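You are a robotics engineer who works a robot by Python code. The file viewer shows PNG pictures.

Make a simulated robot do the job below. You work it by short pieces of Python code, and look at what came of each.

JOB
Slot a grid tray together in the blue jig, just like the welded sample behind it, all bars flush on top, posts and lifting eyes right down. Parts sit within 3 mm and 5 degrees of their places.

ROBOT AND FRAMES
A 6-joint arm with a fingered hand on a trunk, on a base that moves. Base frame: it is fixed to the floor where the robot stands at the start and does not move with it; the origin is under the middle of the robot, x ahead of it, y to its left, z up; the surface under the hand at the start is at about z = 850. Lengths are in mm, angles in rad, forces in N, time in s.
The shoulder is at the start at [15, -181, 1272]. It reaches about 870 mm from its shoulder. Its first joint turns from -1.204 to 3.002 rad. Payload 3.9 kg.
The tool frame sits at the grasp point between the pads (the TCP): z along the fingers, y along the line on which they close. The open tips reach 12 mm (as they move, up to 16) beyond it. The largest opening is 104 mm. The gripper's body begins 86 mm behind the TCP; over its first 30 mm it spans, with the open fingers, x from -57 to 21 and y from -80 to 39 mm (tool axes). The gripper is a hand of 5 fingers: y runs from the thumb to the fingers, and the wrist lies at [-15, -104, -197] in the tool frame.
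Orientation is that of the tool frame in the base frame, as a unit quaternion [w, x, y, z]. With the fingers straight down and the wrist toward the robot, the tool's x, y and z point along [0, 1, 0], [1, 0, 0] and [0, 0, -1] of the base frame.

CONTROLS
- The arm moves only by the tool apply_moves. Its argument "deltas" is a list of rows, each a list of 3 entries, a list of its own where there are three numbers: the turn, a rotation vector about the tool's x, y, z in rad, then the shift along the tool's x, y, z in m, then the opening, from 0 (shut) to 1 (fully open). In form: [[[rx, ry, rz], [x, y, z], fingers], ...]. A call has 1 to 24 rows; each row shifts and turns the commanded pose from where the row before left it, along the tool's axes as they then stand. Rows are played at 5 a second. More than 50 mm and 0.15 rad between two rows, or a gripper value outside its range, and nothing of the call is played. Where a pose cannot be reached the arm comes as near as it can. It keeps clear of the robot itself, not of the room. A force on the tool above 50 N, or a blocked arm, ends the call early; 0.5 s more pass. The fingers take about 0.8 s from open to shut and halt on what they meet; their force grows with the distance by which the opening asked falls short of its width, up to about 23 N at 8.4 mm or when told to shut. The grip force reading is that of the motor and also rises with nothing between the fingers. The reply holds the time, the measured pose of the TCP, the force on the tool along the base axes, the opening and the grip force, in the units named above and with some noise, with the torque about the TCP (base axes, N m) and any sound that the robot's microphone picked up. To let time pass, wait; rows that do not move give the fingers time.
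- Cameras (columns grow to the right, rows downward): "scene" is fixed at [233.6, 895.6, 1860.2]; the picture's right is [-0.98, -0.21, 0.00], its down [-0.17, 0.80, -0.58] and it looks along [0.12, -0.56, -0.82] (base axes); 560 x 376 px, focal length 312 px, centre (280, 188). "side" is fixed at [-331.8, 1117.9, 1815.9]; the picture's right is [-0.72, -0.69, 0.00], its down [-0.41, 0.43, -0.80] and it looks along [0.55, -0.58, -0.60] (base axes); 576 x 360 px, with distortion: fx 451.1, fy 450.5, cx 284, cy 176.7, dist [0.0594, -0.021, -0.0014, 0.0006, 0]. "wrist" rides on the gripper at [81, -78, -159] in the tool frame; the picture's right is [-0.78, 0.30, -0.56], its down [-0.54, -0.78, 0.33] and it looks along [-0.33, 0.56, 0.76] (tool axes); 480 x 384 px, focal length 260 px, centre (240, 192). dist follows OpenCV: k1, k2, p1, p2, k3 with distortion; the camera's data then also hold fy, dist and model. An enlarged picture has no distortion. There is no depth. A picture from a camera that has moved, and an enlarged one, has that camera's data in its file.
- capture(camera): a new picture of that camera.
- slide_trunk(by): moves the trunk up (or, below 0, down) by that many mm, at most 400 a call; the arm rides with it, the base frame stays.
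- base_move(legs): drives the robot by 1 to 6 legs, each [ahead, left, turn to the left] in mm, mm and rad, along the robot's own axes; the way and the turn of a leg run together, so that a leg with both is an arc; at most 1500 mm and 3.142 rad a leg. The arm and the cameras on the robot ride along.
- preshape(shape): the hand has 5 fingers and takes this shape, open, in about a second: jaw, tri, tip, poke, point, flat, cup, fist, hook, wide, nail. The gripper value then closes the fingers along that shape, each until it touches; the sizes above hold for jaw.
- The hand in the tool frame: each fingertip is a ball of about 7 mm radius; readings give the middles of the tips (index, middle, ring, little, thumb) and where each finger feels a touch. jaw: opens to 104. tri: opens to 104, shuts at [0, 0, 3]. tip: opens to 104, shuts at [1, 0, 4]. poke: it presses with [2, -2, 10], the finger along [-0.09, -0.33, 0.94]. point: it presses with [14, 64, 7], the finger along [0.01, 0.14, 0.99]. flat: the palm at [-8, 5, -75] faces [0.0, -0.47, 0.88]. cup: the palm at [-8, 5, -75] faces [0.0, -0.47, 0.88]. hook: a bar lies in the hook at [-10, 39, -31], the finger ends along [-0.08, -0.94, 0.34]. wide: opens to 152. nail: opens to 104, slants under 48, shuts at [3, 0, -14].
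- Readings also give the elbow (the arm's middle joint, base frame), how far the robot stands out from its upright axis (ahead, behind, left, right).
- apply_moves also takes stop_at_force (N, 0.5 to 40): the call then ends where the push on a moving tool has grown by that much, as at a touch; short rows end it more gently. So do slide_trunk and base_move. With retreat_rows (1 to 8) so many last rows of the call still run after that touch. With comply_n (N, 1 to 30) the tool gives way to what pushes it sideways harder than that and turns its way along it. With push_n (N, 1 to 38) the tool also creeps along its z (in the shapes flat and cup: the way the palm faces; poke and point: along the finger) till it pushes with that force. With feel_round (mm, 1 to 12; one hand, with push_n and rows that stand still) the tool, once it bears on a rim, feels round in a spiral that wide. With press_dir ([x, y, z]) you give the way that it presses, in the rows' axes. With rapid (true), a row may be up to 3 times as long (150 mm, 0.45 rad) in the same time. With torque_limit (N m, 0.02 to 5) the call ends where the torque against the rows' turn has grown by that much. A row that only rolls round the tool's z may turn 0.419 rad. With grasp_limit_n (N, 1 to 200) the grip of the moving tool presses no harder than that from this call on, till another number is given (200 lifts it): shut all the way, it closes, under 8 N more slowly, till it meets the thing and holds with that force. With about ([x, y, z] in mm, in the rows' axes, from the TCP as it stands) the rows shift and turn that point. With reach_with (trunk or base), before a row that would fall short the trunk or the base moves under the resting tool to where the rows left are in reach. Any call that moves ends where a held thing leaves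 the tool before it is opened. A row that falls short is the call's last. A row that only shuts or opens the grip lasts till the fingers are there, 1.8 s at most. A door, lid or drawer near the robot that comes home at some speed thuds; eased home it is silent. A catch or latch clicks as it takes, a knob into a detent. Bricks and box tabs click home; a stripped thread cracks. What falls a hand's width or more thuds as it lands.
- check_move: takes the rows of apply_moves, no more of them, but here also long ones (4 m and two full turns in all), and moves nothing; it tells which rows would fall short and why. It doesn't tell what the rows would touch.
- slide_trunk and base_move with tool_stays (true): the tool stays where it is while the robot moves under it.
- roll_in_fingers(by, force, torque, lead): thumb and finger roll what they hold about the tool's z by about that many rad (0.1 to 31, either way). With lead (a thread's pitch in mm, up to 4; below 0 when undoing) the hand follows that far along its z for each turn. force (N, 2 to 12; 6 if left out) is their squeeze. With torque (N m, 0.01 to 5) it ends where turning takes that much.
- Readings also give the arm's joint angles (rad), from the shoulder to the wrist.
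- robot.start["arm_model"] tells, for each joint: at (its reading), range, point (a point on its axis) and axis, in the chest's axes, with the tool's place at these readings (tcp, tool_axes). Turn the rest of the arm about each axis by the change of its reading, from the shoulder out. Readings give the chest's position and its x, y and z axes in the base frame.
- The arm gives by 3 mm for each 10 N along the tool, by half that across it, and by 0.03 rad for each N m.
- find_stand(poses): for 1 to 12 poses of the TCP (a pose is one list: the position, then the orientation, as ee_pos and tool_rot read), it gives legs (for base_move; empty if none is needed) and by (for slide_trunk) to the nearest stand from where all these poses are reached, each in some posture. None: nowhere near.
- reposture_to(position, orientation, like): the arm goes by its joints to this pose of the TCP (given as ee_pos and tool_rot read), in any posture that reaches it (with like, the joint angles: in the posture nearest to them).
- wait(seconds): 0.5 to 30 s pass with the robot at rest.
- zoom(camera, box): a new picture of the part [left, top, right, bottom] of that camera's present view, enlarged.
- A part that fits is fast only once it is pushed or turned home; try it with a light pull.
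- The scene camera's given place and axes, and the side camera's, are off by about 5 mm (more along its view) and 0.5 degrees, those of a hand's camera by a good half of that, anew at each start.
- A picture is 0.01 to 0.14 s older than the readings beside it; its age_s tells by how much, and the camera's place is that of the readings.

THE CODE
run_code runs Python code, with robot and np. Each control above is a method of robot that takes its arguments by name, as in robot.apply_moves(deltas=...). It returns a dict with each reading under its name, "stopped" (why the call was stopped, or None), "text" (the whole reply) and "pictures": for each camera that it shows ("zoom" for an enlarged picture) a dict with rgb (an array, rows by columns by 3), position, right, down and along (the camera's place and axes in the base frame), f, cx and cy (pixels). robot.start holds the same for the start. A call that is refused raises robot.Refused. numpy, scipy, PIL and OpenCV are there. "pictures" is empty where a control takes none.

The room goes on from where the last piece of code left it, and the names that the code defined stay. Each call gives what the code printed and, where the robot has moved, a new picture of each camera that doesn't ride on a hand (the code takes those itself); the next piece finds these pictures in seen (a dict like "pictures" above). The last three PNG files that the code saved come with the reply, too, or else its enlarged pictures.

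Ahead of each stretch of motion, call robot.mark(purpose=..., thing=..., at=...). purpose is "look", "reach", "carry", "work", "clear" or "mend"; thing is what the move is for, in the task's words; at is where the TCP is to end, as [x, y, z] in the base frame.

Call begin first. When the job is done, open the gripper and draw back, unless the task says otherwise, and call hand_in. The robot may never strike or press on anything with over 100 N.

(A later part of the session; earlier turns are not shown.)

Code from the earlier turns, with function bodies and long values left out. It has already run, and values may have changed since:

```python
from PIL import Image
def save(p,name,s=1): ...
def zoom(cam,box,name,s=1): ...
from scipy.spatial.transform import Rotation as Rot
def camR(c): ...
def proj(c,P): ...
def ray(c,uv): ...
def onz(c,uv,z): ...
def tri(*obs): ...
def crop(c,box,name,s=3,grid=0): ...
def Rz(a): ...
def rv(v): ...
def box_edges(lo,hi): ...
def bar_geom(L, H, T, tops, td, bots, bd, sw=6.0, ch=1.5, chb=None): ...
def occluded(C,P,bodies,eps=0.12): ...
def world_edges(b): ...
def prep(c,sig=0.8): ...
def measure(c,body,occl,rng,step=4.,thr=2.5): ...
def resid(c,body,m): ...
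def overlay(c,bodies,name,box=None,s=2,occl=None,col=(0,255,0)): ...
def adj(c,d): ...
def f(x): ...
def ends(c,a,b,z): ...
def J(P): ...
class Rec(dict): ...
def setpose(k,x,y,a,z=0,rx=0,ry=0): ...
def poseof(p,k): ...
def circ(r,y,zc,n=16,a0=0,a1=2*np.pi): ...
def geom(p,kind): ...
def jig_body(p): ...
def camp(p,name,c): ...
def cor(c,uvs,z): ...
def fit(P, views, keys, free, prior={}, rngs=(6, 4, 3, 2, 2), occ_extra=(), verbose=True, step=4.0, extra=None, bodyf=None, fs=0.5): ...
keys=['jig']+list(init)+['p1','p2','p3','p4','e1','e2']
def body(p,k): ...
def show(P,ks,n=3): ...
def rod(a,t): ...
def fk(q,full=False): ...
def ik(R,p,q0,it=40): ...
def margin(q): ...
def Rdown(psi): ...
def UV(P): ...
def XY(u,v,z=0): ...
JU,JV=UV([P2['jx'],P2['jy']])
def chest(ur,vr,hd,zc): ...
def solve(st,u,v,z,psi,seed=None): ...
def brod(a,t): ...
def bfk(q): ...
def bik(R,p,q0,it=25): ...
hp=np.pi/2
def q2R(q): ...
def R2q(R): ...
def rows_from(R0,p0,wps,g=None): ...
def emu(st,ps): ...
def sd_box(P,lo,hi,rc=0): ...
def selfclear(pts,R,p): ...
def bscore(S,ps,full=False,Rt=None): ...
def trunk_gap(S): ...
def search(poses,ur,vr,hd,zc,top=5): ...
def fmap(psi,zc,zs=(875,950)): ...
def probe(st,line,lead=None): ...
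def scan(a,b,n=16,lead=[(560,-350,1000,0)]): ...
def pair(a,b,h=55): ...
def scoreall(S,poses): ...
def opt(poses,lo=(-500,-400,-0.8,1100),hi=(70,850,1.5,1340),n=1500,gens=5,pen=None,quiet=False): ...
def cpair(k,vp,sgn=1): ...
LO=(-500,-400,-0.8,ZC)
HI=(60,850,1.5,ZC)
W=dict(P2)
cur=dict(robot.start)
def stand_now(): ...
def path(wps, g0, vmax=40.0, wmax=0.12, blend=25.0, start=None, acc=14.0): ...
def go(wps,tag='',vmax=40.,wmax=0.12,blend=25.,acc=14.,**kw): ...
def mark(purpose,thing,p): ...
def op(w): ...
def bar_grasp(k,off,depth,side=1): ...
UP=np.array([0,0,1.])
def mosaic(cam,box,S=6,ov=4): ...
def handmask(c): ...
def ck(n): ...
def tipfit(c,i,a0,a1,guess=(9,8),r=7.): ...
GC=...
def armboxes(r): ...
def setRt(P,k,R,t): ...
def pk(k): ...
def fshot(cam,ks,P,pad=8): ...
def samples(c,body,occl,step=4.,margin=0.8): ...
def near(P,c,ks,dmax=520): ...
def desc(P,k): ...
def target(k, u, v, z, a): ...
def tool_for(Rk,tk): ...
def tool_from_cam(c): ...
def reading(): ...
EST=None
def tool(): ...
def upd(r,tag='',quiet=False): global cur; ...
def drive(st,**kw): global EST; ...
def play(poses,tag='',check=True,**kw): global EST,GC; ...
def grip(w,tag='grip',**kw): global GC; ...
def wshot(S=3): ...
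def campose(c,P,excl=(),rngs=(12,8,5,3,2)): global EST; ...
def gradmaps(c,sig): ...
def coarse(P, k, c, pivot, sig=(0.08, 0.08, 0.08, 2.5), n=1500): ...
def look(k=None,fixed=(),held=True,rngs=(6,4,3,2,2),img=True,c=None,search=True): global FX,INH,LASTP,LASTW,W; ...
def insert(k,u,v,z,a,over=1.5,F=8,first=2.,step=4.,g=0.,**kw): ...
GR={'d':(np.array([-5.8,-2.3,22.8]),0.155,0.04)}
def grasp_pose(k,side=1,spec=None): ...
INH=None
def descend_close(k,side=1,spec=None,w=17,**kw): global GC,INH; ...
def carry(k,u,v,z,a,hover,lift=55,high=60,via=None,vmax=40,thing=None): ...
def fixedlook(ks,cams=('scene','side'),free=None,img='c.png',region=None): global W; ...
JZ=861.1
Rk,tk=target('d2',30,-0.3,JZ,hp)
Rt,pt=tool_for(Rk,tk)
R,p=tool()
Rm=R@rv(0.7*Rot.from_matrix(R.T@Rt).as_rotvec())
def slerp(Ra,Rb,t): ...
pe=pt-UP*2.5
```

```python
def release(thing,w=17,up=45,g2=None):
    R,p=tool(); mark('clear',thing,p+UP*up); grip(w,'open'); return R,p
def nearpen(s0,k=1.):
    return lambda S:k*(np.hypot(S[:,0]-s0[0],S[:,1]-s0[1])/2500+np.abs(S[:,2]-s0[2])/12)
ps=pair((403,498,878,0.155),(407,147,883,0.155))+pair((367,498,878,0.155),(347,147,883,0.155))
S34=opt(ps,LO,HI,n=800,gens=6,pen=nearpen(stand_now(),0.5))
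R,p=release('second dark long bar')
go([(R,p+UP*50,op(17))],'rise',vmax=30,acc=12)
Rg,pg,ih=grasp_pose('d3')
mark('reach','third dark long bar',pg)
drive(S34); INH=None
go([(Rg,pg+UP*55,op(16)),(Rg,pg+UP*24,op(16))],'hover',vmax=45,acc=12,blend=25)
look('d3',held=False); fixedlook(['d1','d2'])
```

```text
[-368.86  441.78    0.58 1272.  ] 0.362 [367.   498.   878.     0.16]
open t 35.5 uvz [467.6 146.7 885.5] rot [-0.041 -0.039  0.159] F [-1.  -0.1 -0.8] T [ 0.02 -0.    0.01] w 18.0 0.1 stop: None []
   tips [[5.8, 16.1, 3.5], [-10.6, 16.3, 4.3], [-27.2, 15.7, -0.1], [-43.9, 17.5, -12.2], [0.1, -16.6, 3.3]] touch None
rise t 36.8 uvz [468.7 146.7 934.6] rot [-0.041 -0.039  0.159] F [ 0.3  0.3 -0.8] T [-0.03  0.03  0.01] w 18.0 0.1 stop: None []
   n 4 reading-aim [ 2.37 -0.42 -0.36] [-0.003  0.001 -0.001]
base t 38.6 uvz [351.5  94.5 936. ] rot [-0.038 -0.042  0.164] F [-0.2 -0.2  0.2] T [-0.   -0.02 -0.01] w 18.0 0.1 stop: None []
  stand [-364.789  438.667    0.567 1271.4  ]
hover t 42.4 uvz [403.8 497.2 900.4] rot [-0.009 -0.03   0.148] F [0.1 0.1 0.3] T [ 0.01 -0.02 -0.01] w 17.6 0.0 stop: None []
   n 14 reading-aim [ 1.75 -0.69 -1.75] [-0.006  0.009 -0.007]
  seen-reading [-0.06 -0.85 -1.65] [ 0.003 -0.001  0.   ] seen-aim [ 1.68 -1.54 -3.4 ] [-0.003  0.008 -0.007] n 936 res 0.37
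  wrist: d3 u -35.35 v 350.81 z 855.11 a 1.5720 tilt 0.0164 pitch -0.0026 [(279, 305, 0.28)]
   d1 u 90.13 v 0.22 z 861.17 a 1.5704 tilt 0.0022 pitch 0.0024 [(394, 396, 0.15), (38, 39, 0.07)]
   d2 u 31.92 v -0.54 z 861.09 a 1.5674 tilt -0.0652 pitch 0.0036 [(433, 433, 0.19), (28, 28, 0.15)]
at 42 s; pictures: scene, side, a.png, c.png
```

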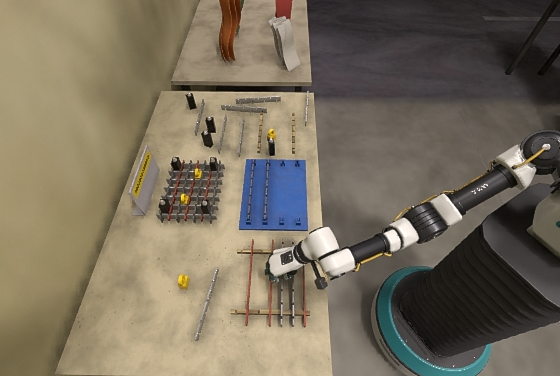

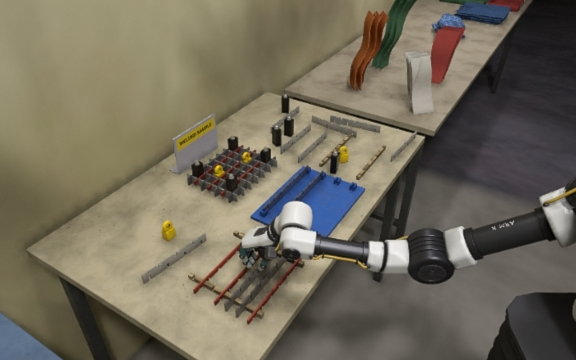

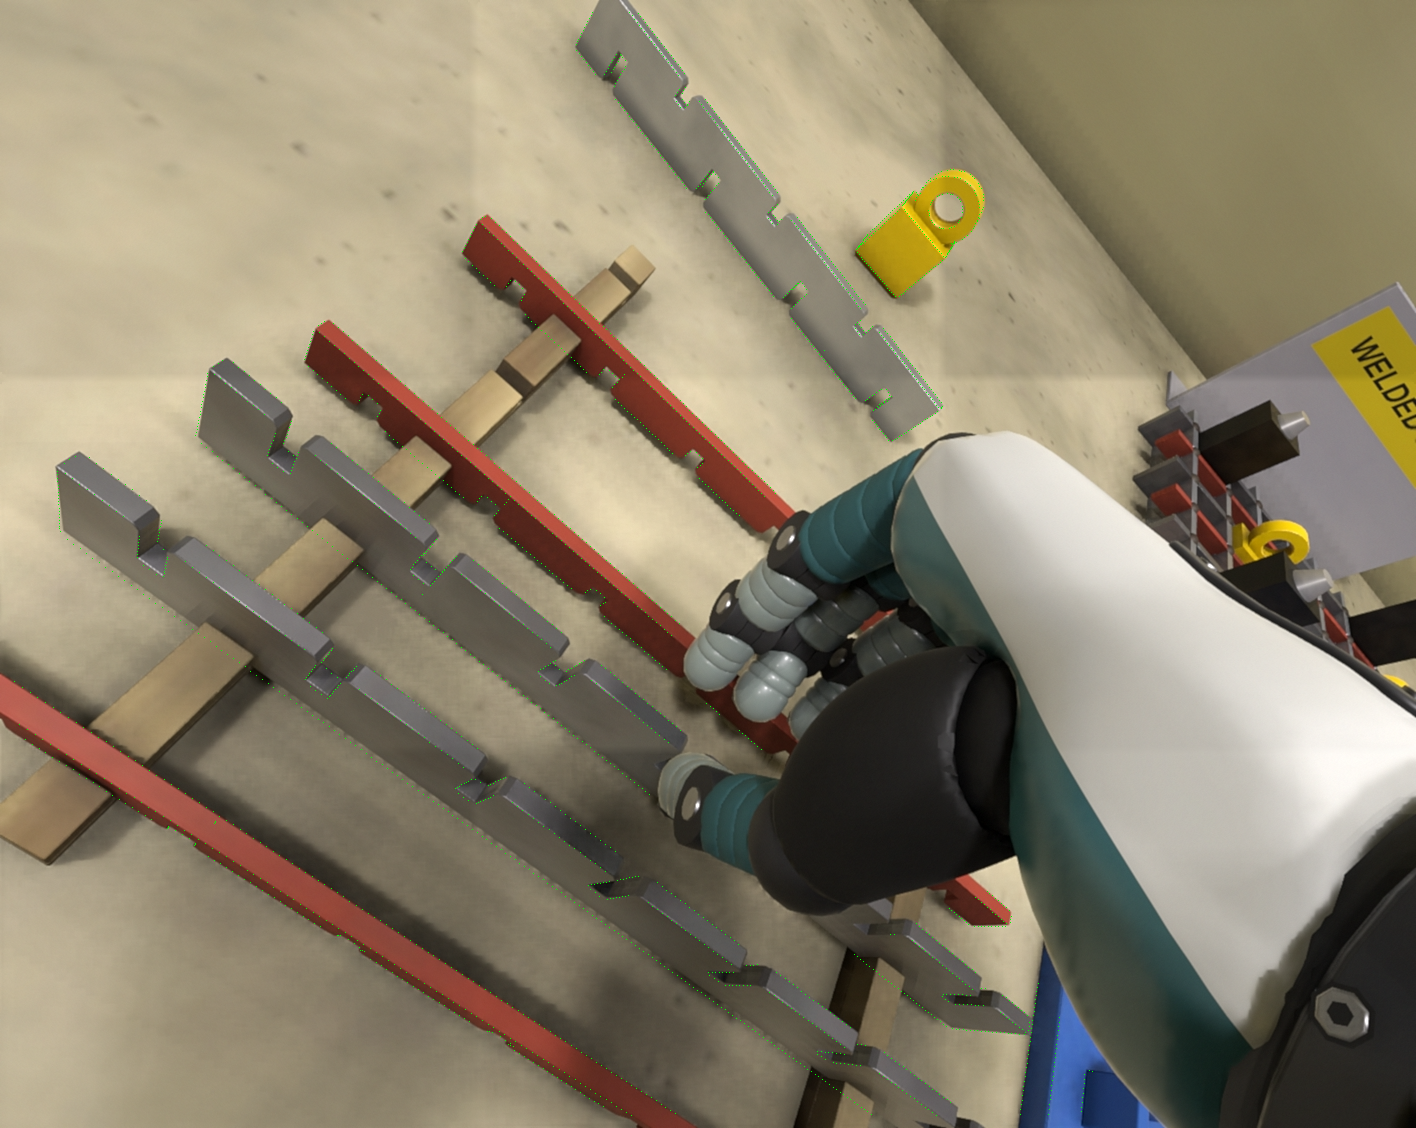

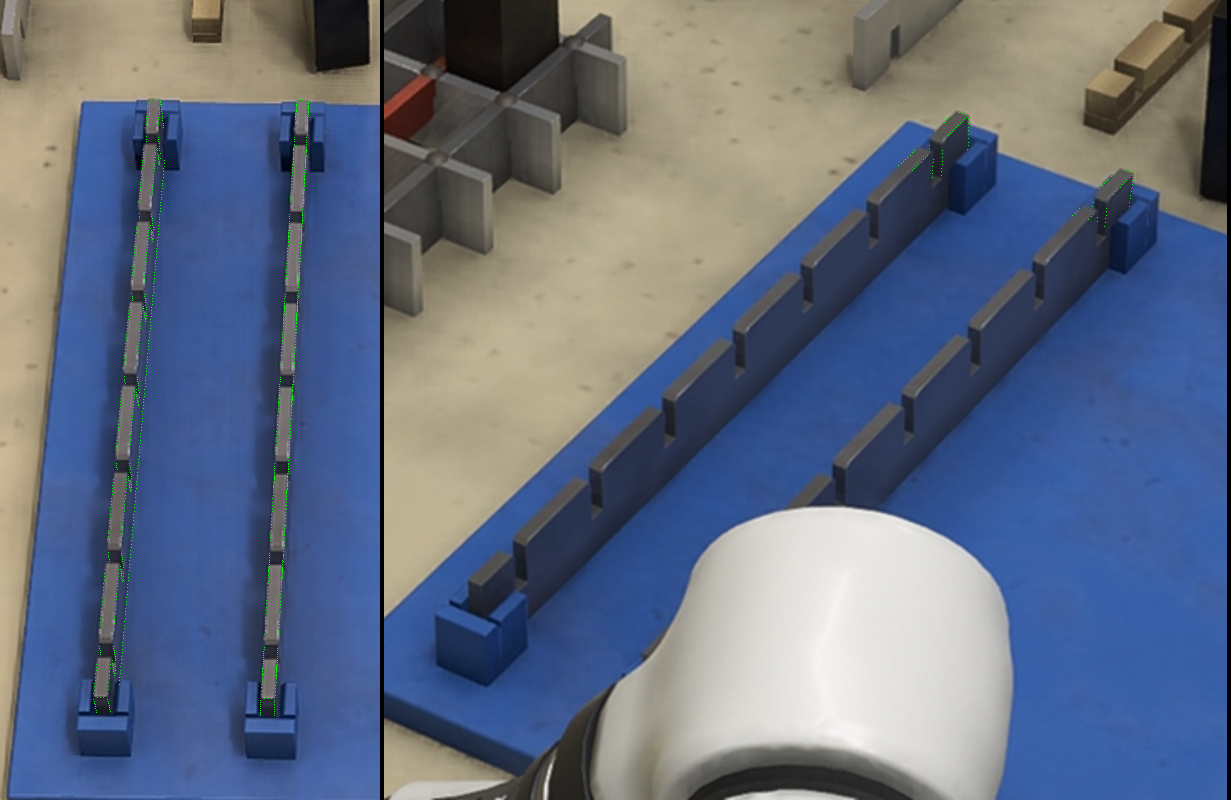

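```python
def upright(k,z=None):
    R,t=poseof(W,k); H={'d':30,'c':30,'r':16}.get(k[0],0); top=t+R@[0,0,H]
    W.update({k+'.x':top[0],k+'.y':top[1],k+'.rx':0.,k+'.ry':0.})
    if z is not None: W[k+'.z']=z-W['zt']
for k in('d1','d2'): upright(k,JZ)
for k in('d3','d4','r1','r2','r3'): upright(k,855.5)
def xya(ks): return [k+s for k in ks for s in('.x','.y','.a')]
P,ks=campose(LASTW,W); print(desc(W,'d2'),desc(W,'d3'),desc(W,'d4'))
descend_close('d3',w=16)
if cur['grasp_force']>15 and cur.get('touch'):
    carry('d3',-30,0,JZ,hp,29,thing='third dark long bar')
    look('d3')
```

```text
seen-reading [-0.01 -0.84 -1.66] [ 0.003 -0.001  0.001] seen-aim [ 0.06  0.01 -0.01] [-0.  0.  0.] n 1162 res 0.39
d2 u 29.96 v -0.43 z 861.10 a 1.5674 tilt 0.0000 pitch 0.0000 d3 u -34.86 v 350.74 z 855.50 a 1.5720 tilt 0.0000 pitch 0.0000 d4 u -69.85 v 350.66 z 855.50 a 1.5697 tilt 0.0000 pitch 0.0000
grasp t 45.1 uvz [404.5 498.5 878.6] rot [-0.    -0.047  0.155] F [ 1.1 -0.4  1.1] T [-0.01 -0.02 -0.09] w 0.0 23.2 stop: None []
   n 6 reading-aim [2.47 0.48 0.26] [ 0.003 -0.007 -0.001]
   tips [[13.7, 7.3, 3.5], [-11.0, 3.8, 3.2], [-28.3, 2.0, 0.4], [-43.7, 4.2, -12.4], [5.3, -8.4, 3.5]] touch [[13.9, 3.2, 3.7], [-9.8, -1.0, 1.7], [-26.2, -2.5, 0.0], None, [4.3, -4.1, 2.9]]
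carry t 49.3 uvz [409.3 150.1 912.6] rot [-0.003 -0.044  0.158] F [ 1.4  0.2 -4.2] T [-0.02 -0.01 -0.02] w 0.0 22.9 stop: None []
   n 15 reading-aim [ 2.47  2.78 -0.34] [ 0.001 -0.004  0.003]
   tips [[7.9, 6.6, 4.6], [-11.1, 6.2, 3.1], [-26.3, 2.2, 1.1], [-42.8, 3.7, -11.7], [0.8, -8.7, 1.8]] touch [[8.2, 3.4, 4.2], [-10.1, 0.1, 2.9], [-25.8, -2.0, -0.4], None, [0.2, -3.3, 3.0]]
  seen-reading [-0.36 -2.68 -0.43] [-0.    -0.001 -0.001] seen-aim [ 2.12  0.1  -0.77] [ 0.    -0.005  0.002] n 2351 res 0.41
  wrist: d3 u -28.92 v 1.79 z 889.45 a 1.5501 tilt 0.0404 pitch -0.0174 [(279, 285, 0.19)]
  in hand [-3.96 -3.17 22.63] up [-0.031  0.081 -0.996] along [ 0.984  0.177 -0.016]
at 49 s; pictures: scene, side, a.png
```

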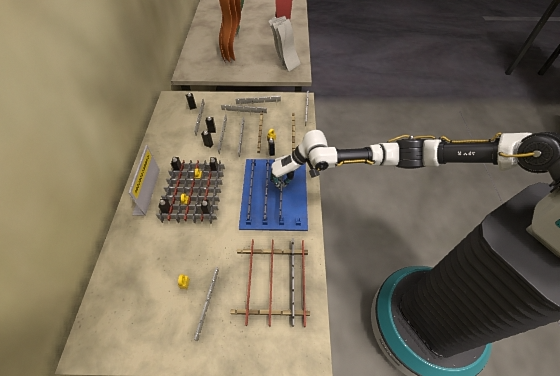

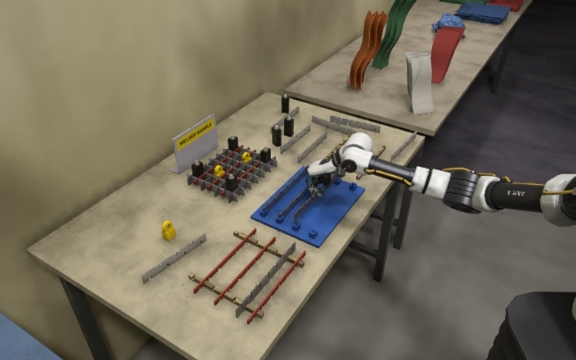

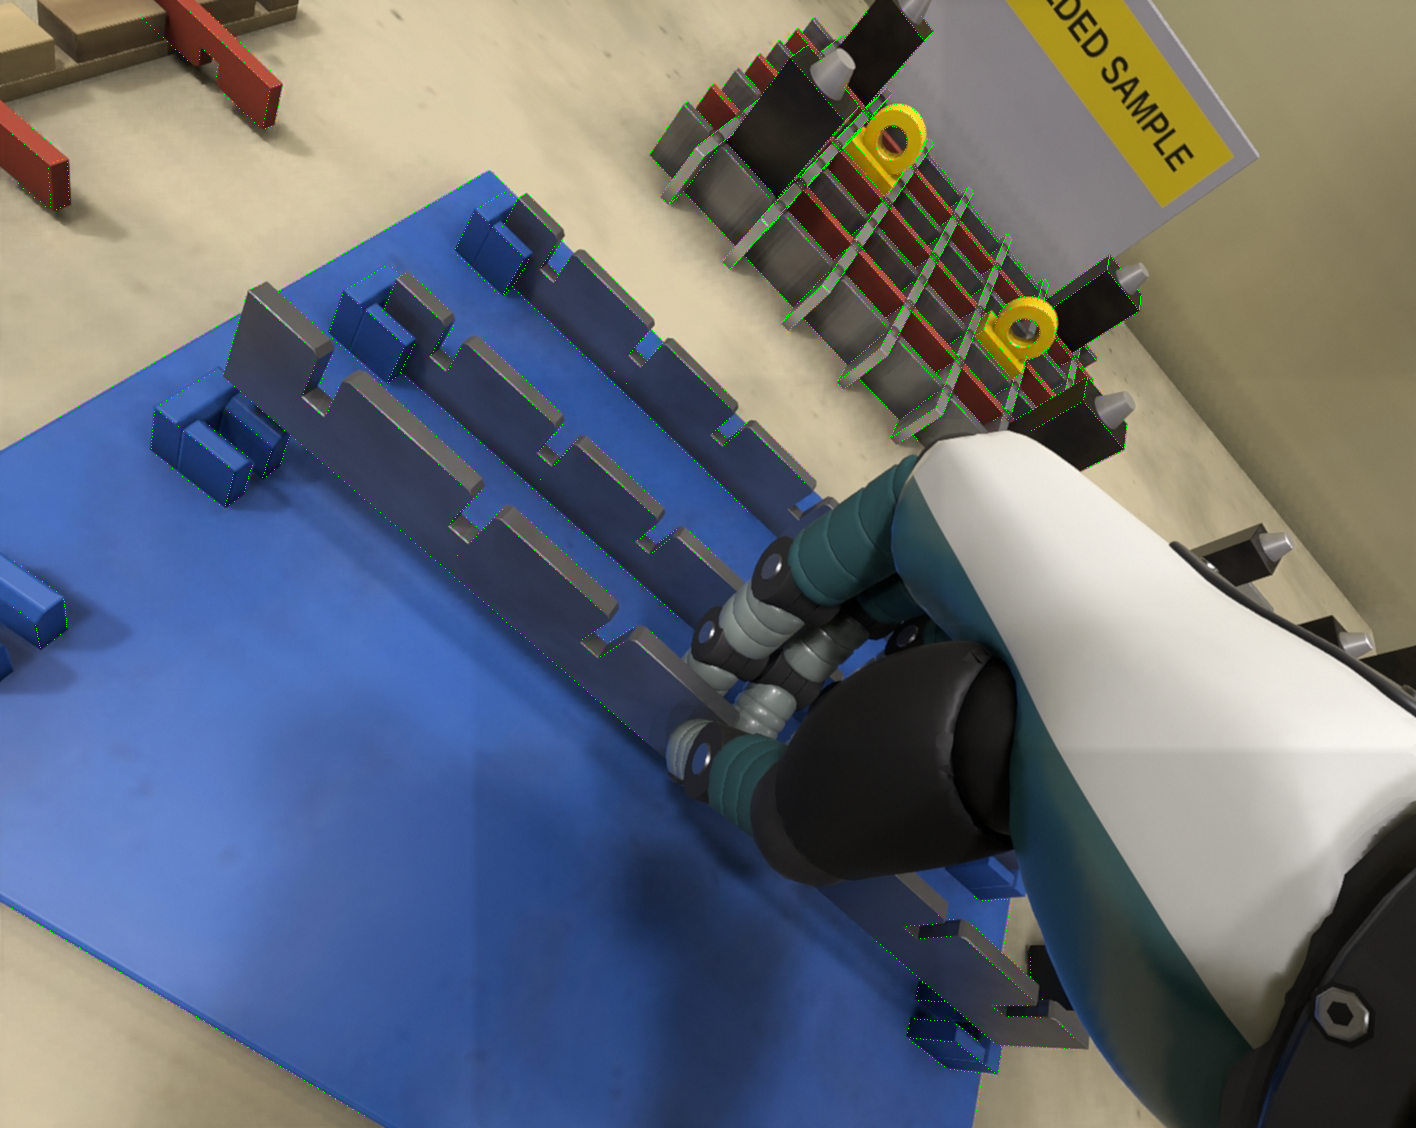

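```python
def align(k,u,v,z,a,h):
    Rk,tk=target(k,u,v,z,a); Rt,pt=tool_for(Rk,tk); R,p=tool(); h0=p[2]-pt[2]
    go([(Rt,pt+UP*(h+0.4*max(h0-h,0)),0),(Rt,pt+UP*h,0)],'align',vmax=8,wmax=0.05,acc=4,blend=2)
def enderr(k,u,v,z,a):
    Rk,tk=target(k,u,v,z,a); R,t=poseof(W,k); L={'d':140,'r':120,'c':90,'p':16,'e':16}[k[0]]
    E=np.array([UV(R@[s*L,0,0]+t-(Rk@[s*L,0,0]+tk)) for s in(-1,1)]); print('   end errors',E.round(2).tolist()); return E
align('d3',-30,0,JZ,hp,23); look('d3',img=False); E=enderr('d3',-30,0,JZ,hp)
if np.abs(E[:,:2]).max()<2.5 and E[:,2].min()>20:
    insert('d3',-30,-0.3,JZ,hp,over=3,F=8,first=2); look('d3')
```

```text
align t 50.2 uvz [406.4 147.2 907.4] rot [-0.021 -0.082  0.175] F [ 0.2  0.2 -2.6] T [-0.01 -0.05  0.02] w 0.0 22.7 stop: None []
   n 3 reading-aim [-0.46  1.15  0.62] [ 0.003  0.002 -0.002]
  seen-reading [-1.72 -1.58 -0.42] [-0.     0.002  0.   ] seen-aim [-2.18 -0.43  0.2 ] [ 0.003  0.003 -0.002] n 2293 res 0.43
  wrist: d3 u -32.31 v -0.40 z 884.25 a 1.5710 tilt 0.0044 pitch -0.0043 [(269, 281, 0.19)]
  in hand [-3.98 -3.22 22.66] up [-0.033  0.082 -0.996] along [ 0.984  0.175 -0.018]
   end errors [[-2.28, -0.4, 22.55], [-2.34, -0.4, 23.76]]
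insert t 52.5 uvz [407.2 147.7 893.5] rot [-0.033 -0.089  0.18 ] F [-0.   4.  -1.3] T [-0.05  0.04  0.02] w 0.2 22.8 stop: stopped in row 9: the force on the tool changed by as much as was asked; the commanded pose now lies on the row's line, as far along as the tool got []
   n 9 reading-aim [ 0.24  1.96 12.69] [-0.007 -0.005  0.004]
  seen-reading [-0.01 -0.16 -1.39] [ 0.001 -0.001  0.   ] seen-aim [-0.01 -0.16 -1.39] [ 0.001 -0.001  0.   ] n 2218 res 0.43
  wrist: d3 u -29.14 v -1.72 z 870.35 a 1.5735 tilt -0.0184 pitch 0.0659 [(251, 259, 0.16)]
  in hand [-7.13 -3.24 21.86] up [ 0.029  0.08  -0.996] along [0.984 0.172 0.042]
at 52 s; pictures: scene, side, a.png
```

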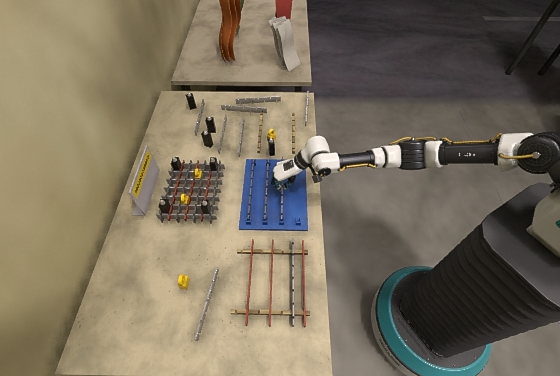

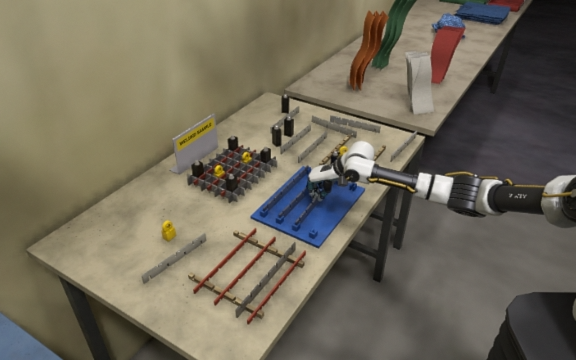

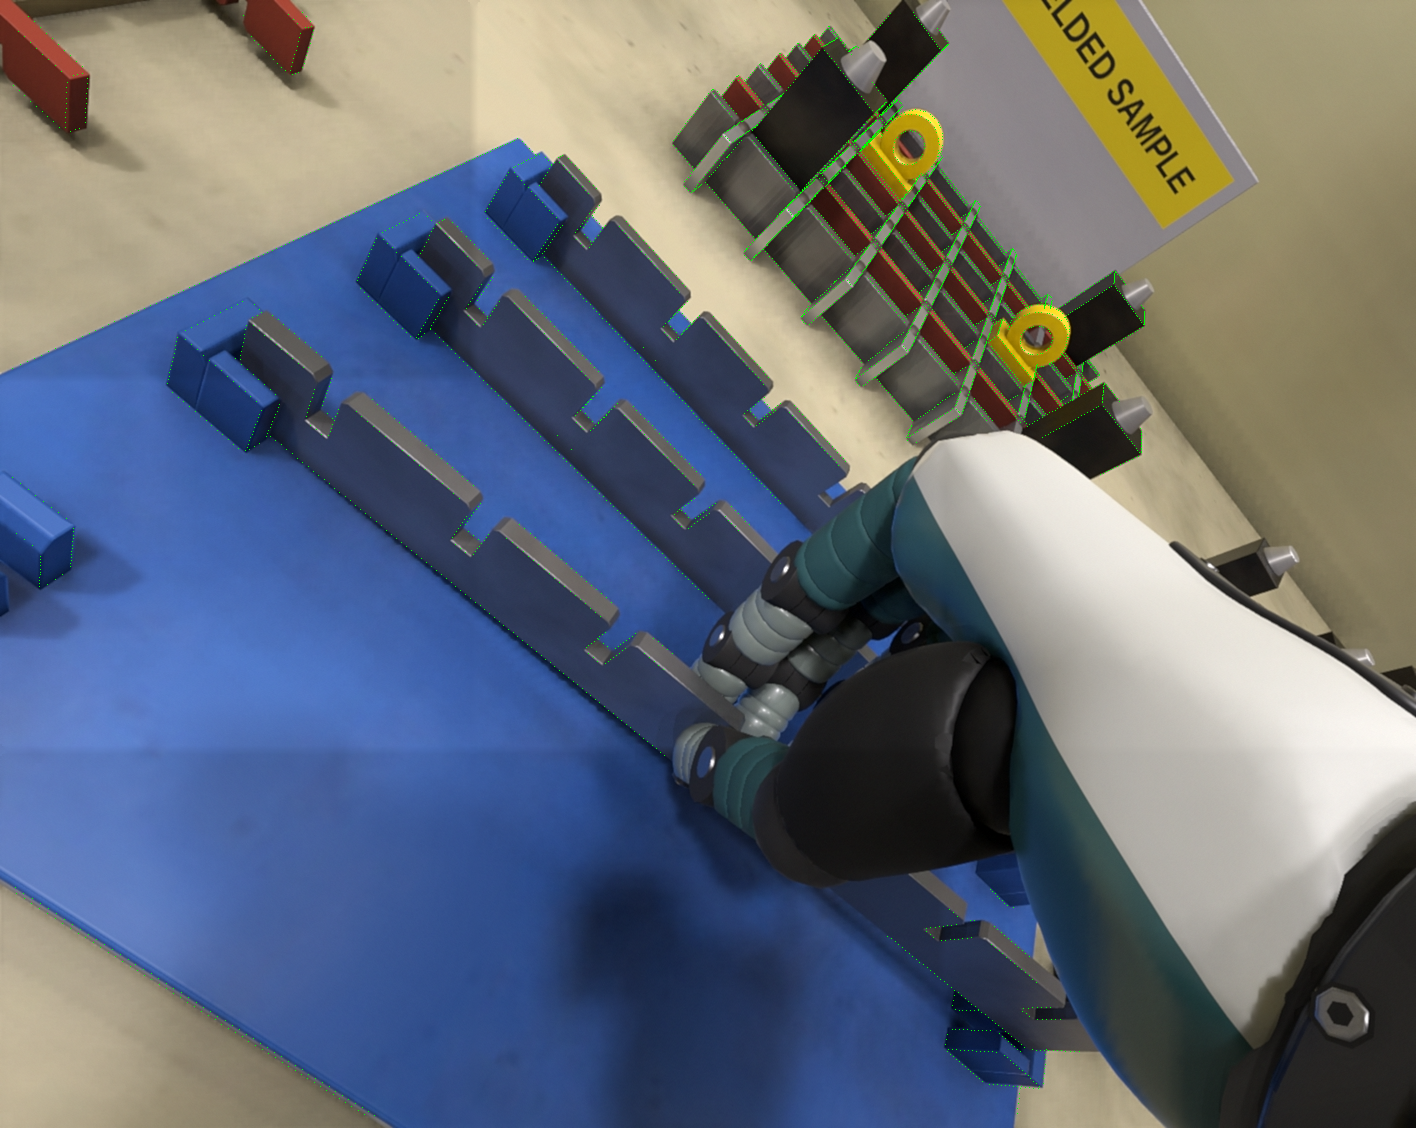

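```python
Rk,tk=target('d3',-30,0.1,JZ,hp); Rt,pt=tool_for(Rk,tk); R,p=tool(); print(UV(pt-p))
p1=p+XY(-0.6,1.7,0.3); pe=pt-UP*2.5
play([(R,p1,0.),(R,p1,0.)]+[(slerp(R,Rt,min(1,t*1.2)*0.9),p1+(pe-p1)*t,0.) for t in (0.2,0.45,0.7,0.88,1.)],'seat',stop_at_force=10)
look('d3');
```

```text
[-0.428  0.372 -8.764]
seat t 54.3 uvz [406.9 148.4 893.4] rot [ 0.021 -0.082  0.181] F [-0.5  3.4  0.1] T [-0.02 -0.01  0.  ] w 0.4 23.0 stop: stopped in row 7: the force on the tool changed by as much as was asked; the commanded pose now lies on the row's line, as far along as the tool got []
   n 7 reading-aim [ 0.16  0.46 12.55] [-0.008 -0.003  0.006]
  seen-reading [ 0.17 -0.39 -1.85] [-0.    -0.    -0.003] seen-aim [ 0.17 -0.39 -1.85] [-0.    -0.    -0.003] n 2200 res 0.42
  wrist: d3 u -29.42 v -1.26 z 870.06 a 1.5721 tilt -0.0028 pitch 0.0639 [(233, 241, 0.17)]
  in hand [-8.2  -3.27 21.18] up [ 0.076  0.091 -0.993] along [0.982 0.169 0.091]
at 54 s; pictures: scene, side, a.png
```

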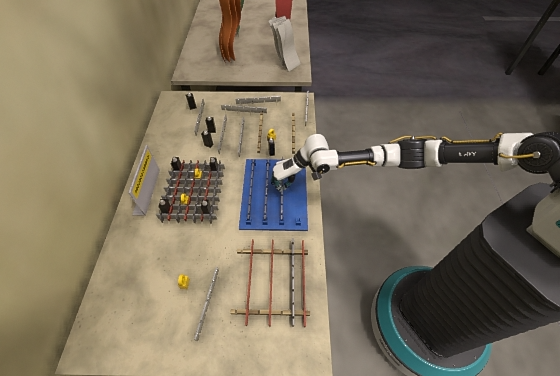

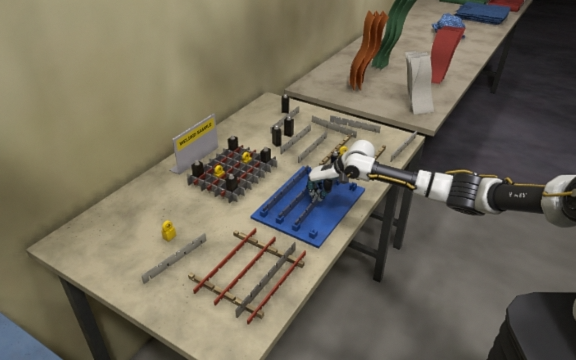

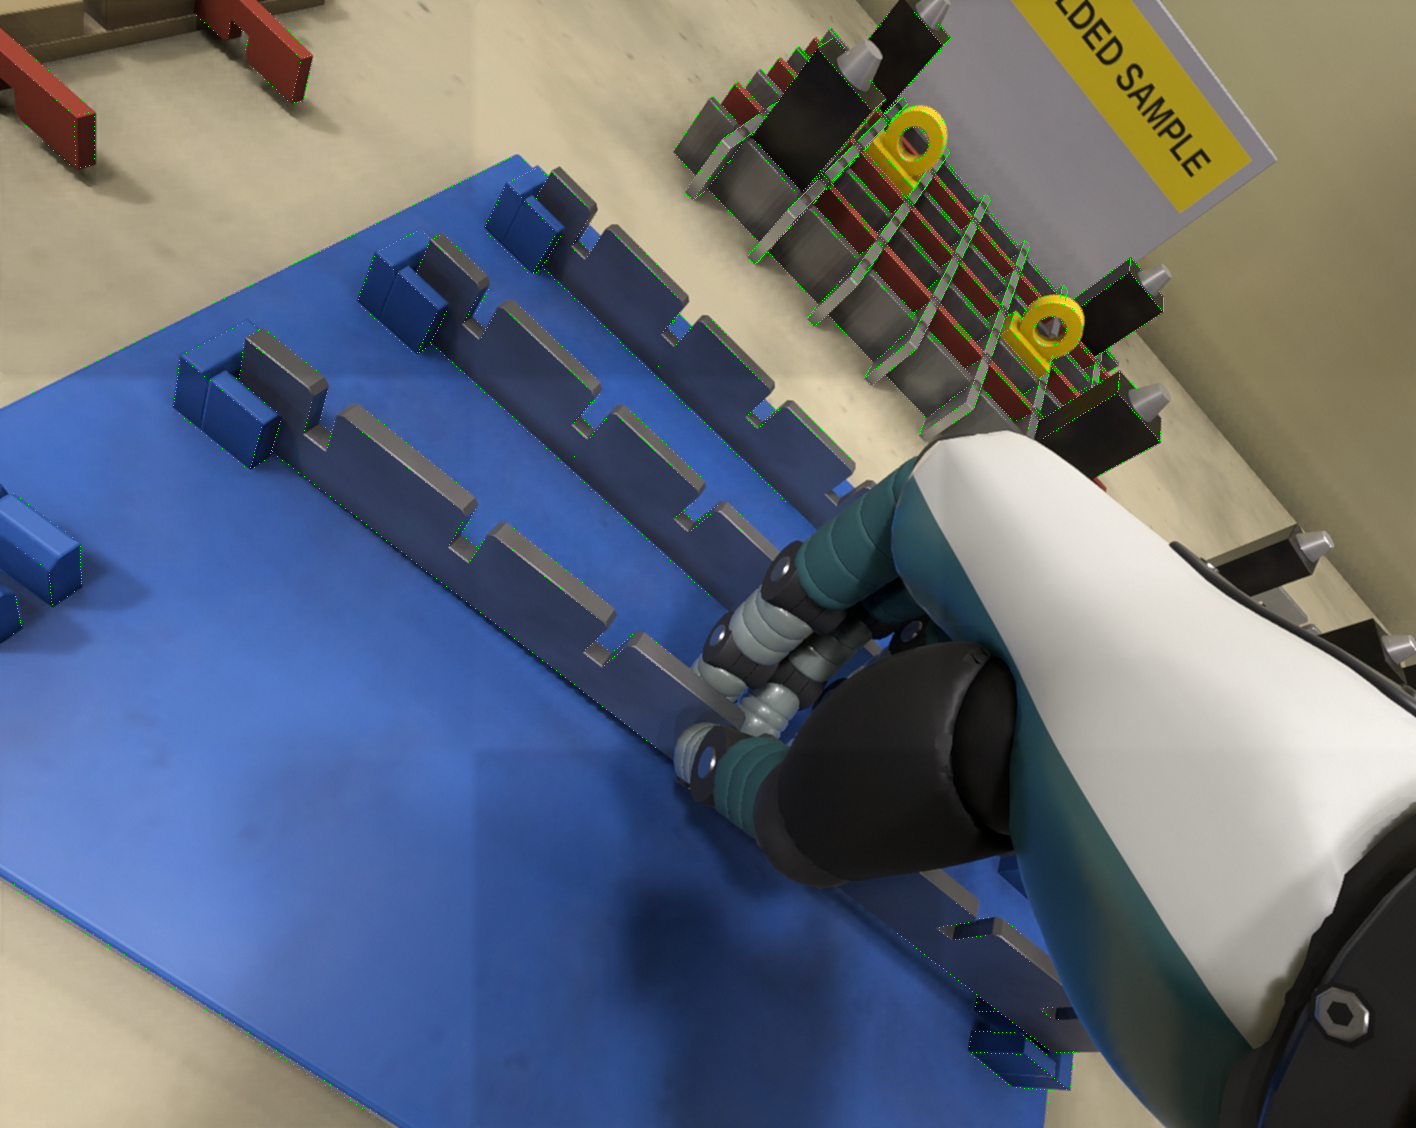

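```python
R,p=tool(); p1=p+XY(-0.4,1.4,0.)
play([(R,p1,0.)],'shift')
r=play([(R,p1+XY(0,dv,-dz),0.) for dv,dz in((0,2),(0,4.5),(-0.2,7),(-0.4,9.5),(-0.5,11.5))],'seat',stop_at_force=12,comply_n=2)
print(r['text'])
look('d3');
```

```text
shift t 55.0 uvz [407.5 149.  893.8] rot [ 0.026 -0.072  0.178] F [ 0.6  1.1 -0.1] T [-0.05 -0.02  0.  ] w 0.0 22.6 stop: None []
   n 1 reading-aim [ 0.85 -0.42  2.25] [0.005 0.01  0.001]
seat t 56.7 uvz [406.9 148.8 884.7] rot [ 0.032 -0.08   0.174] F [ 0.4 -0.6  5.1] T [ 0.   -0.05  0.04] w 0.1 23.6 stop: None []
   n 5 reading-aim [ 0.2  -0.1   4.65] [ 0.012  0.003 -0.003]
t: 56.7
ee_pos: [371.3, 223.2, 884.7]
tool_rot: [0.013, 0.567, 0.823, 0.041]
force: [0.5, -0.5, 5.1]
ft_torque: [0.01, -0.05, 0.04]
gripper_width: 0.1
grasp_force: 23.6
shape: jaw
fingertips: [[4.0, 7.7, 4.1], [-11.7, 5.9, 4.2], [-26.5, 3.0, -0.4], [-42.8, 3.7, -11.7], [0.5, -7.0, 2.5]]
touch: [[3.3, 4.4, 4.4], [-10.3, 1.1, 3.9], [-27.0, -1.7, 0.5], -, [-1.2, -1.7, 2.1]]
joint angles: [0.433, 0.869, 0.0, 1.023, 0.808, -0.878, -0.019]
elbow: [-48.9, 139.0, 1089.2]
joints allow a turn about the tool's z of: [1.396, -0.349]
trunk travel left (down, up): [-375.0, 82.0]
robot x, y, heading: [-441.2, 361.7, 0.758]
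stands out: [532.0, 324.0, 294.0, 728.0]
chest position: [-456.9, 342.8, 1270.5]
chest axes: [[0.7239, 0.6897, -0.0192], [-0.6898, 0.724, 0.0038], [0.0165, 0.0105, 0.9998]]
  seen-reading [-1.55 -0.14 -1.6 ] [-0.001  0.001 -0.   ] seen-aim [-1.34 -0.24  3.05] [ 0.011  0.004 -0.004] n 2174 res 0.45
  wrist: d3 u -30.54 v 0.76 z 861.46 a 1.5719 tilt -0.0111 pitch -0.0014 [(237, 239, 0.12)]
  in hand [-7.24 -2.37 21.34] up [ 0.025  0.07  -0.997] along [0.985 0.17  0.037]
at 57 s; pictures: scene, side, a.png
```

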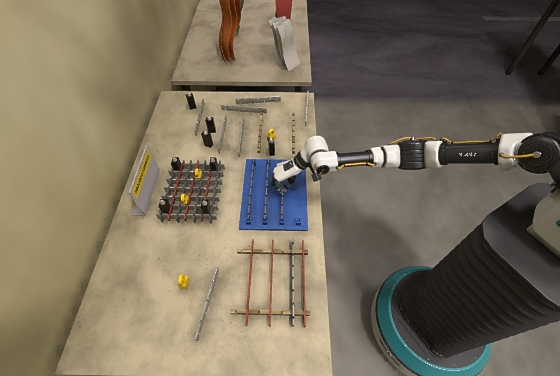

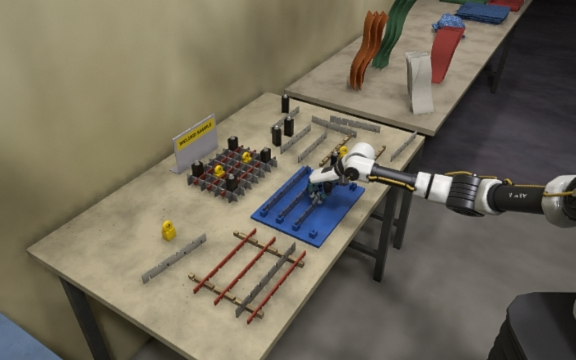

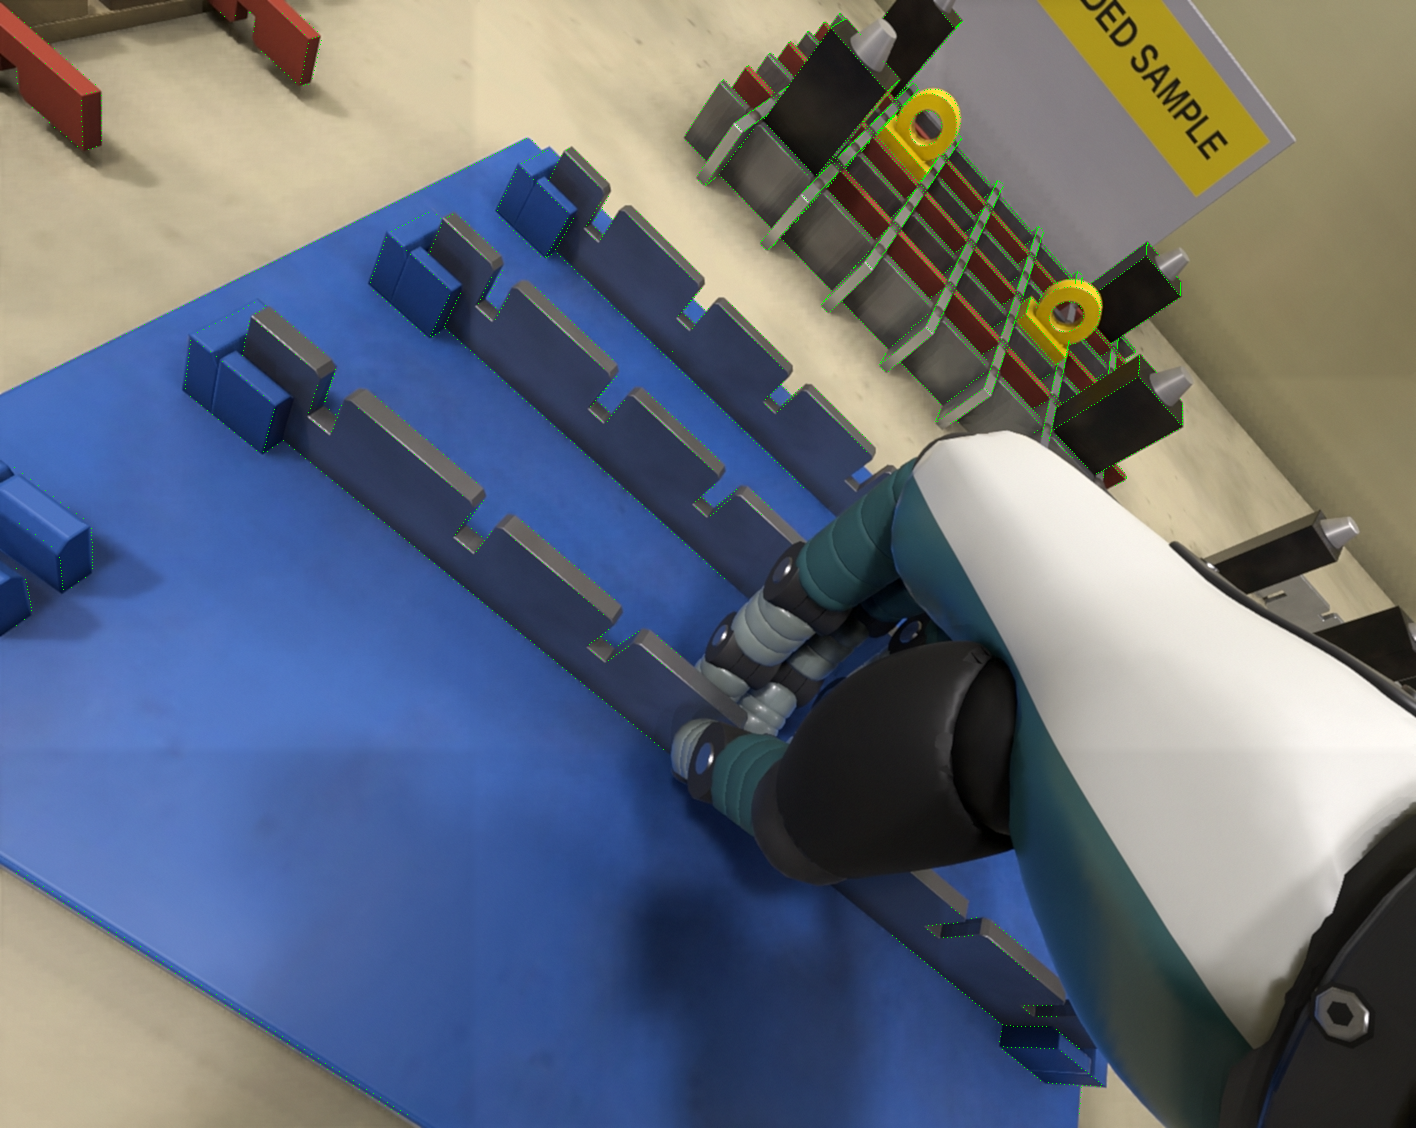

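```python
def letgo(thing,w=17,shift=(0,0,0),up=45):
    # ease off, then open; the commanded pose may lie below the true one
    global EST
    R,p=tool(); mark('clear',thing,p+UP*up); p1=p+XY(*shift)
    play([(R,p1,0.),(R,p1,0.),(R,p1,op(w))],'open',check=False)
    print('   tips',cur['fingertips'],'touch',cur.get('touch'))
    return R,p1
R,p=letgo('third dark long bar',17,(0.3,-0.7,1.5))
Rg,pg,ih=grasp_pose('d4'); INH=None
mark('reach','fourth dark long bar',pg)
go([(R,p+UP*48,op(17)),(Rg,pg+UP*58,op(17)),(Rg,pg+UP*26,op(17))],'hover',vmax=45,acc=10,blend=25)
upright('d3',JZ)
look('d4',held=False); fixedlook(['d1','d2','d3'],('scene',),free=xya(['d1','d2','d3']))
```

```text
open t 58.3 uvz [407.6 147.7 881.9] rot [ 0.031 -0.076  0.174] F [ 0.3  0.1 -0.8] T [ 0.03 -0.01  0.  ] w 16.9 0.0 stop: None []
   n 3 reading-aim [ 1.96 -0.21 -2.7 ] [-0.001  0.003  0.   ]
   tips [[6.8, 15.7, 4.7], [-10.5, 15.9, 4.4], [-27.6, 16.2, -0.1], [-41.1, 17.9, -11.9], [1.2, -17.5, 3.1]] touch None
hover t 62.2 uvz [370.3 498.7 901.5] rot [-0.001 -0.04   0.152] F [-0.6  0.7  0.3] T [-0.   -0.02  0.  ] w 16.8 0.1 stop: None []
   n 14 reading-aim [ 3.26  0.74 -2.84] [ 0.002  0.    -0.002]
  seen-reading [-0.63 -0.73 -1.21] [0.001 0.    0.   ] seen-aim [ 2.63  0.01 -4.05] [ 0.003  0.001 -0.002] n 866 res 0.34
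  wrist: d4 u -69.84 v 350.70 z 855.28 a 1.5712 tilt -0.0083 pitch -0.0002 [(260, 302, 0.17)]
   d1 u 90.20 v 0.31 z 861.10 a 1.5705 tilt 0.0000 pitch 0.0000 [(392, 394, 0.15)]
   d2 u 30.01 v 0.02 z 861.10 a 1.5674 tilt 0.0000 pitch 0.0000 [(378, 390, 0.24)]
   d3 u -30.22 v 0.67 z 861.10 a 1.5688 tilt 0.0000 pitch 0.0000 [(439, 439, 0.17)]
at 62 s; pictures: scene, side, a.png, c.png
```

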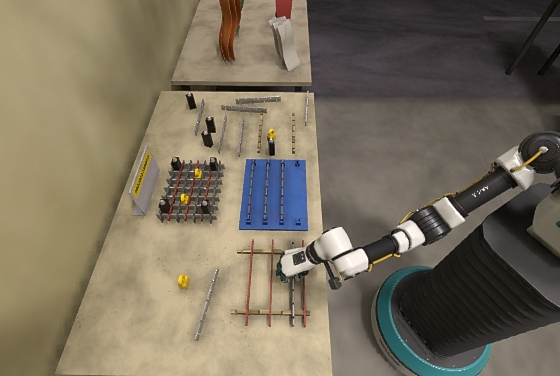

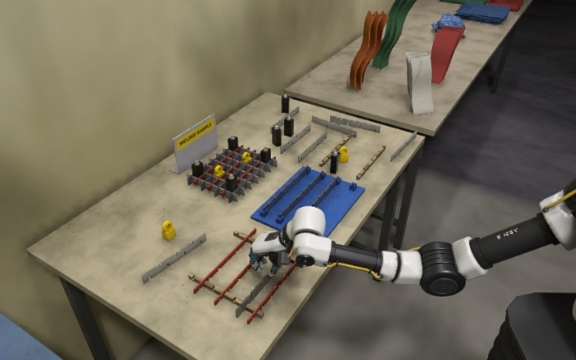

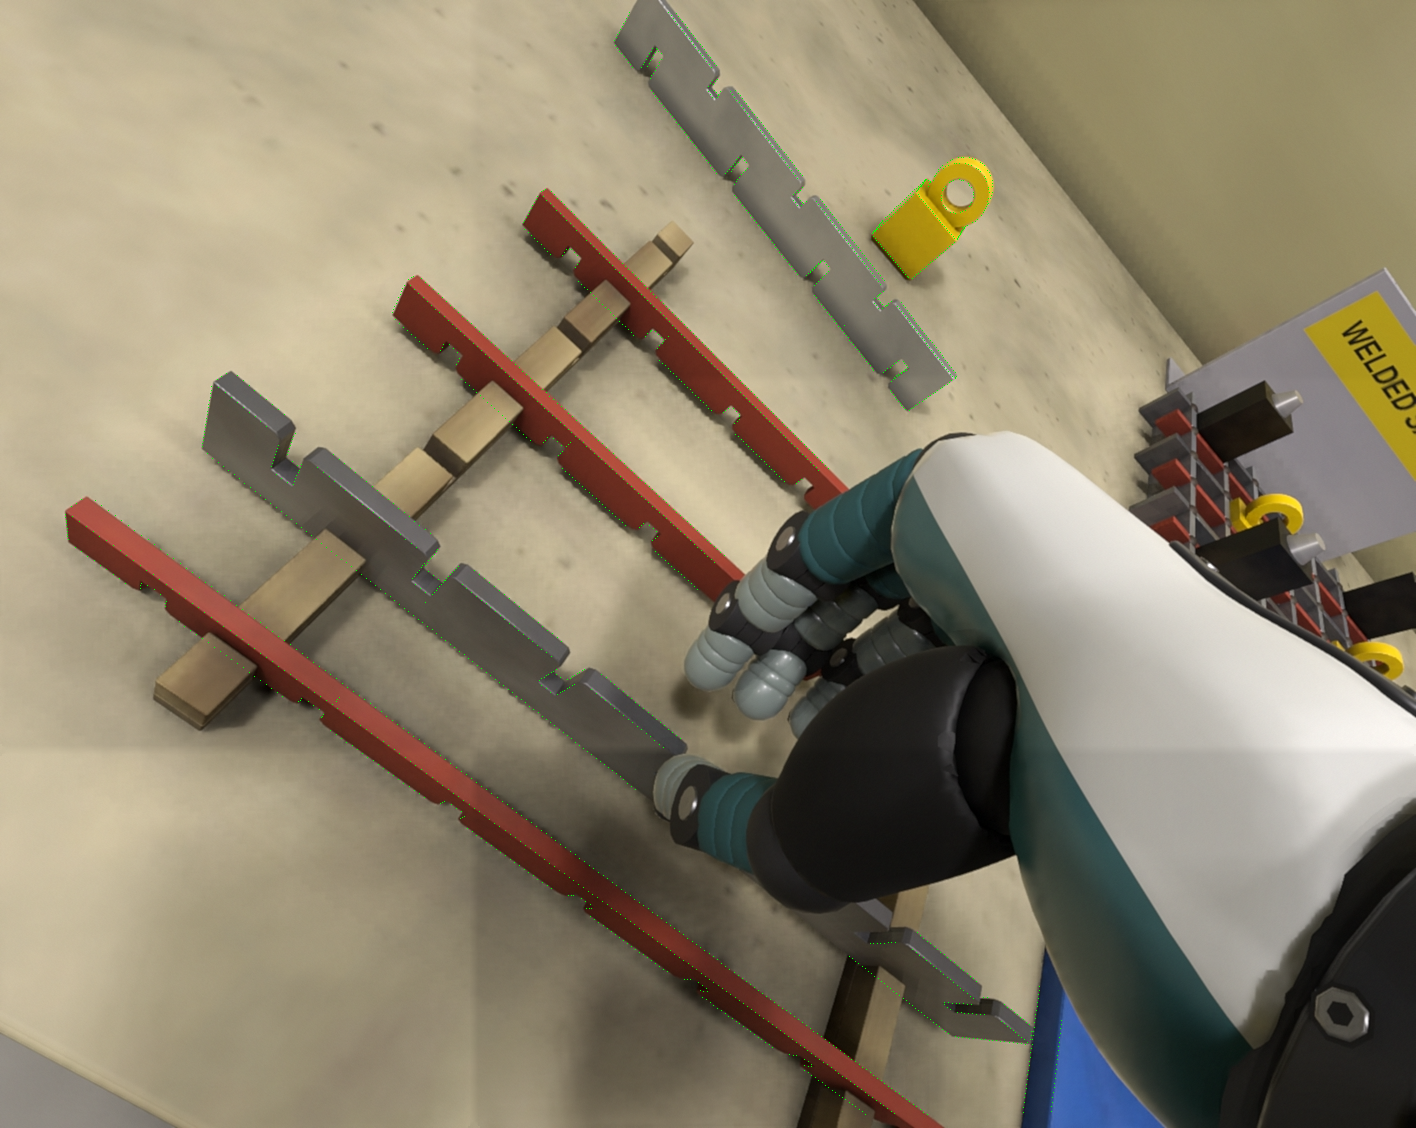

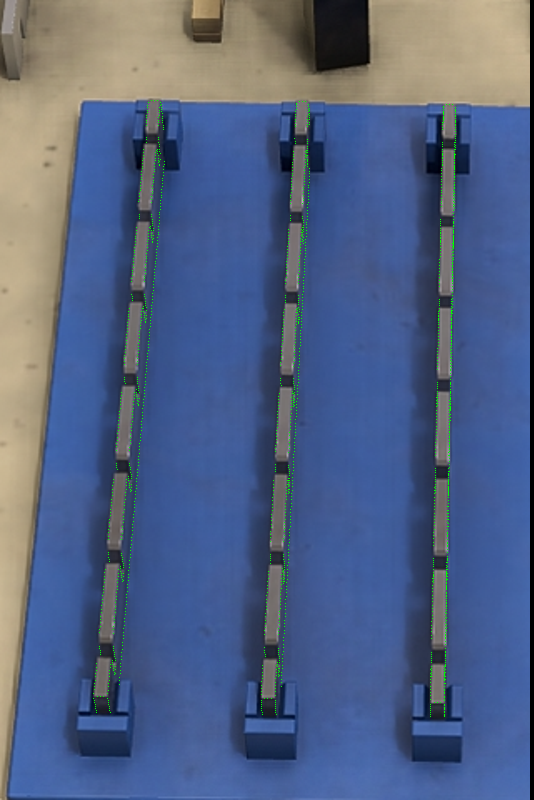

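```python
GR['d']=(np.array([-5.8,-2.5,22.8]),0.165,0.05)
descend_close('d4',w=17)
if cur['grasp_force']>15 and cur.get('touch'):
    carry('d4',-90,0.2,JZ,hp,28,thing='fourth dark long bar')
    look('d4'); enderr('d4',-90,0.2,JZ,hp)
```

```text
grasp t 64.4 uvz [367.7 497.5 879.9] rot [-0.002 -0.048  0.164] F [ 0.5 -1.1 -0.7] T [-0.02  0.01  0.  ] w 0.7 23.1 stop: None []
   n 6 reading-aim [ 0.79 -0.48  1.77] [ 0.002  0.002 -0.002]
   tips [[5.9, 9.3, 3.5], [-11.1, 6.7, 4.1], [-27.8, 4.0, -0.1], [-42.8, 5.1, -11.8], [0.0, -8.1, 3.1]] touch [[7.1, 3.4, 4.4], [-9.7, 1.1, 4.0], [-26.8, -2.3, -0.3], None, [-0.7, -3.1, 3.6]]
carry t 67.9 uvz [347.3 146.4 913.3] rot [-0.004 -0.037  0.172] F [ 0.  -1.  -2.6] T [ 0.05  0.01 -0.02] w 0.0 23.0 stop: None []
   n 15 reading-aim [ 0.36 -1.09  1.36] [-0.     0.005  0.007]
   tips [[3.8, 9.2, 3.0], [-10.8, 6.2, 3.2], [-28.0, 3.1, -0.3], [-42.5, 3.8, -11.9], [0.4, -6.2, 3.5]] touch [[4.9, 5.3, 4.4], [-9.7, 0.6, 3.6], [-26.7, -3.4, 0.0], None, [-0.9, -1.2, 3.4]]
  seen-reading [ 0.27 -0.31 -1.07] [-0.001 -0.    -0.002] seen-aim [ 0.63 -1.4   0.29] [-0.002  0.005  0.005] n 2642 res 0.42
  wrist: d4 u -88.08 v -2.13 z 888.48 a 1.4953 tilt 0.0036 pitch 0.0203 [(281, 289, 0.19)]
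  in hand [-6.9  -1.34 23.77] up [ 0.011  0.044 -0.999] along [0.97  0.242 0.022]
   end errors [[-8.63, -1.9, 30.23], [12.47, -2.76, 24.54]]
at 68 s; pictures: scene, side, a.png
```

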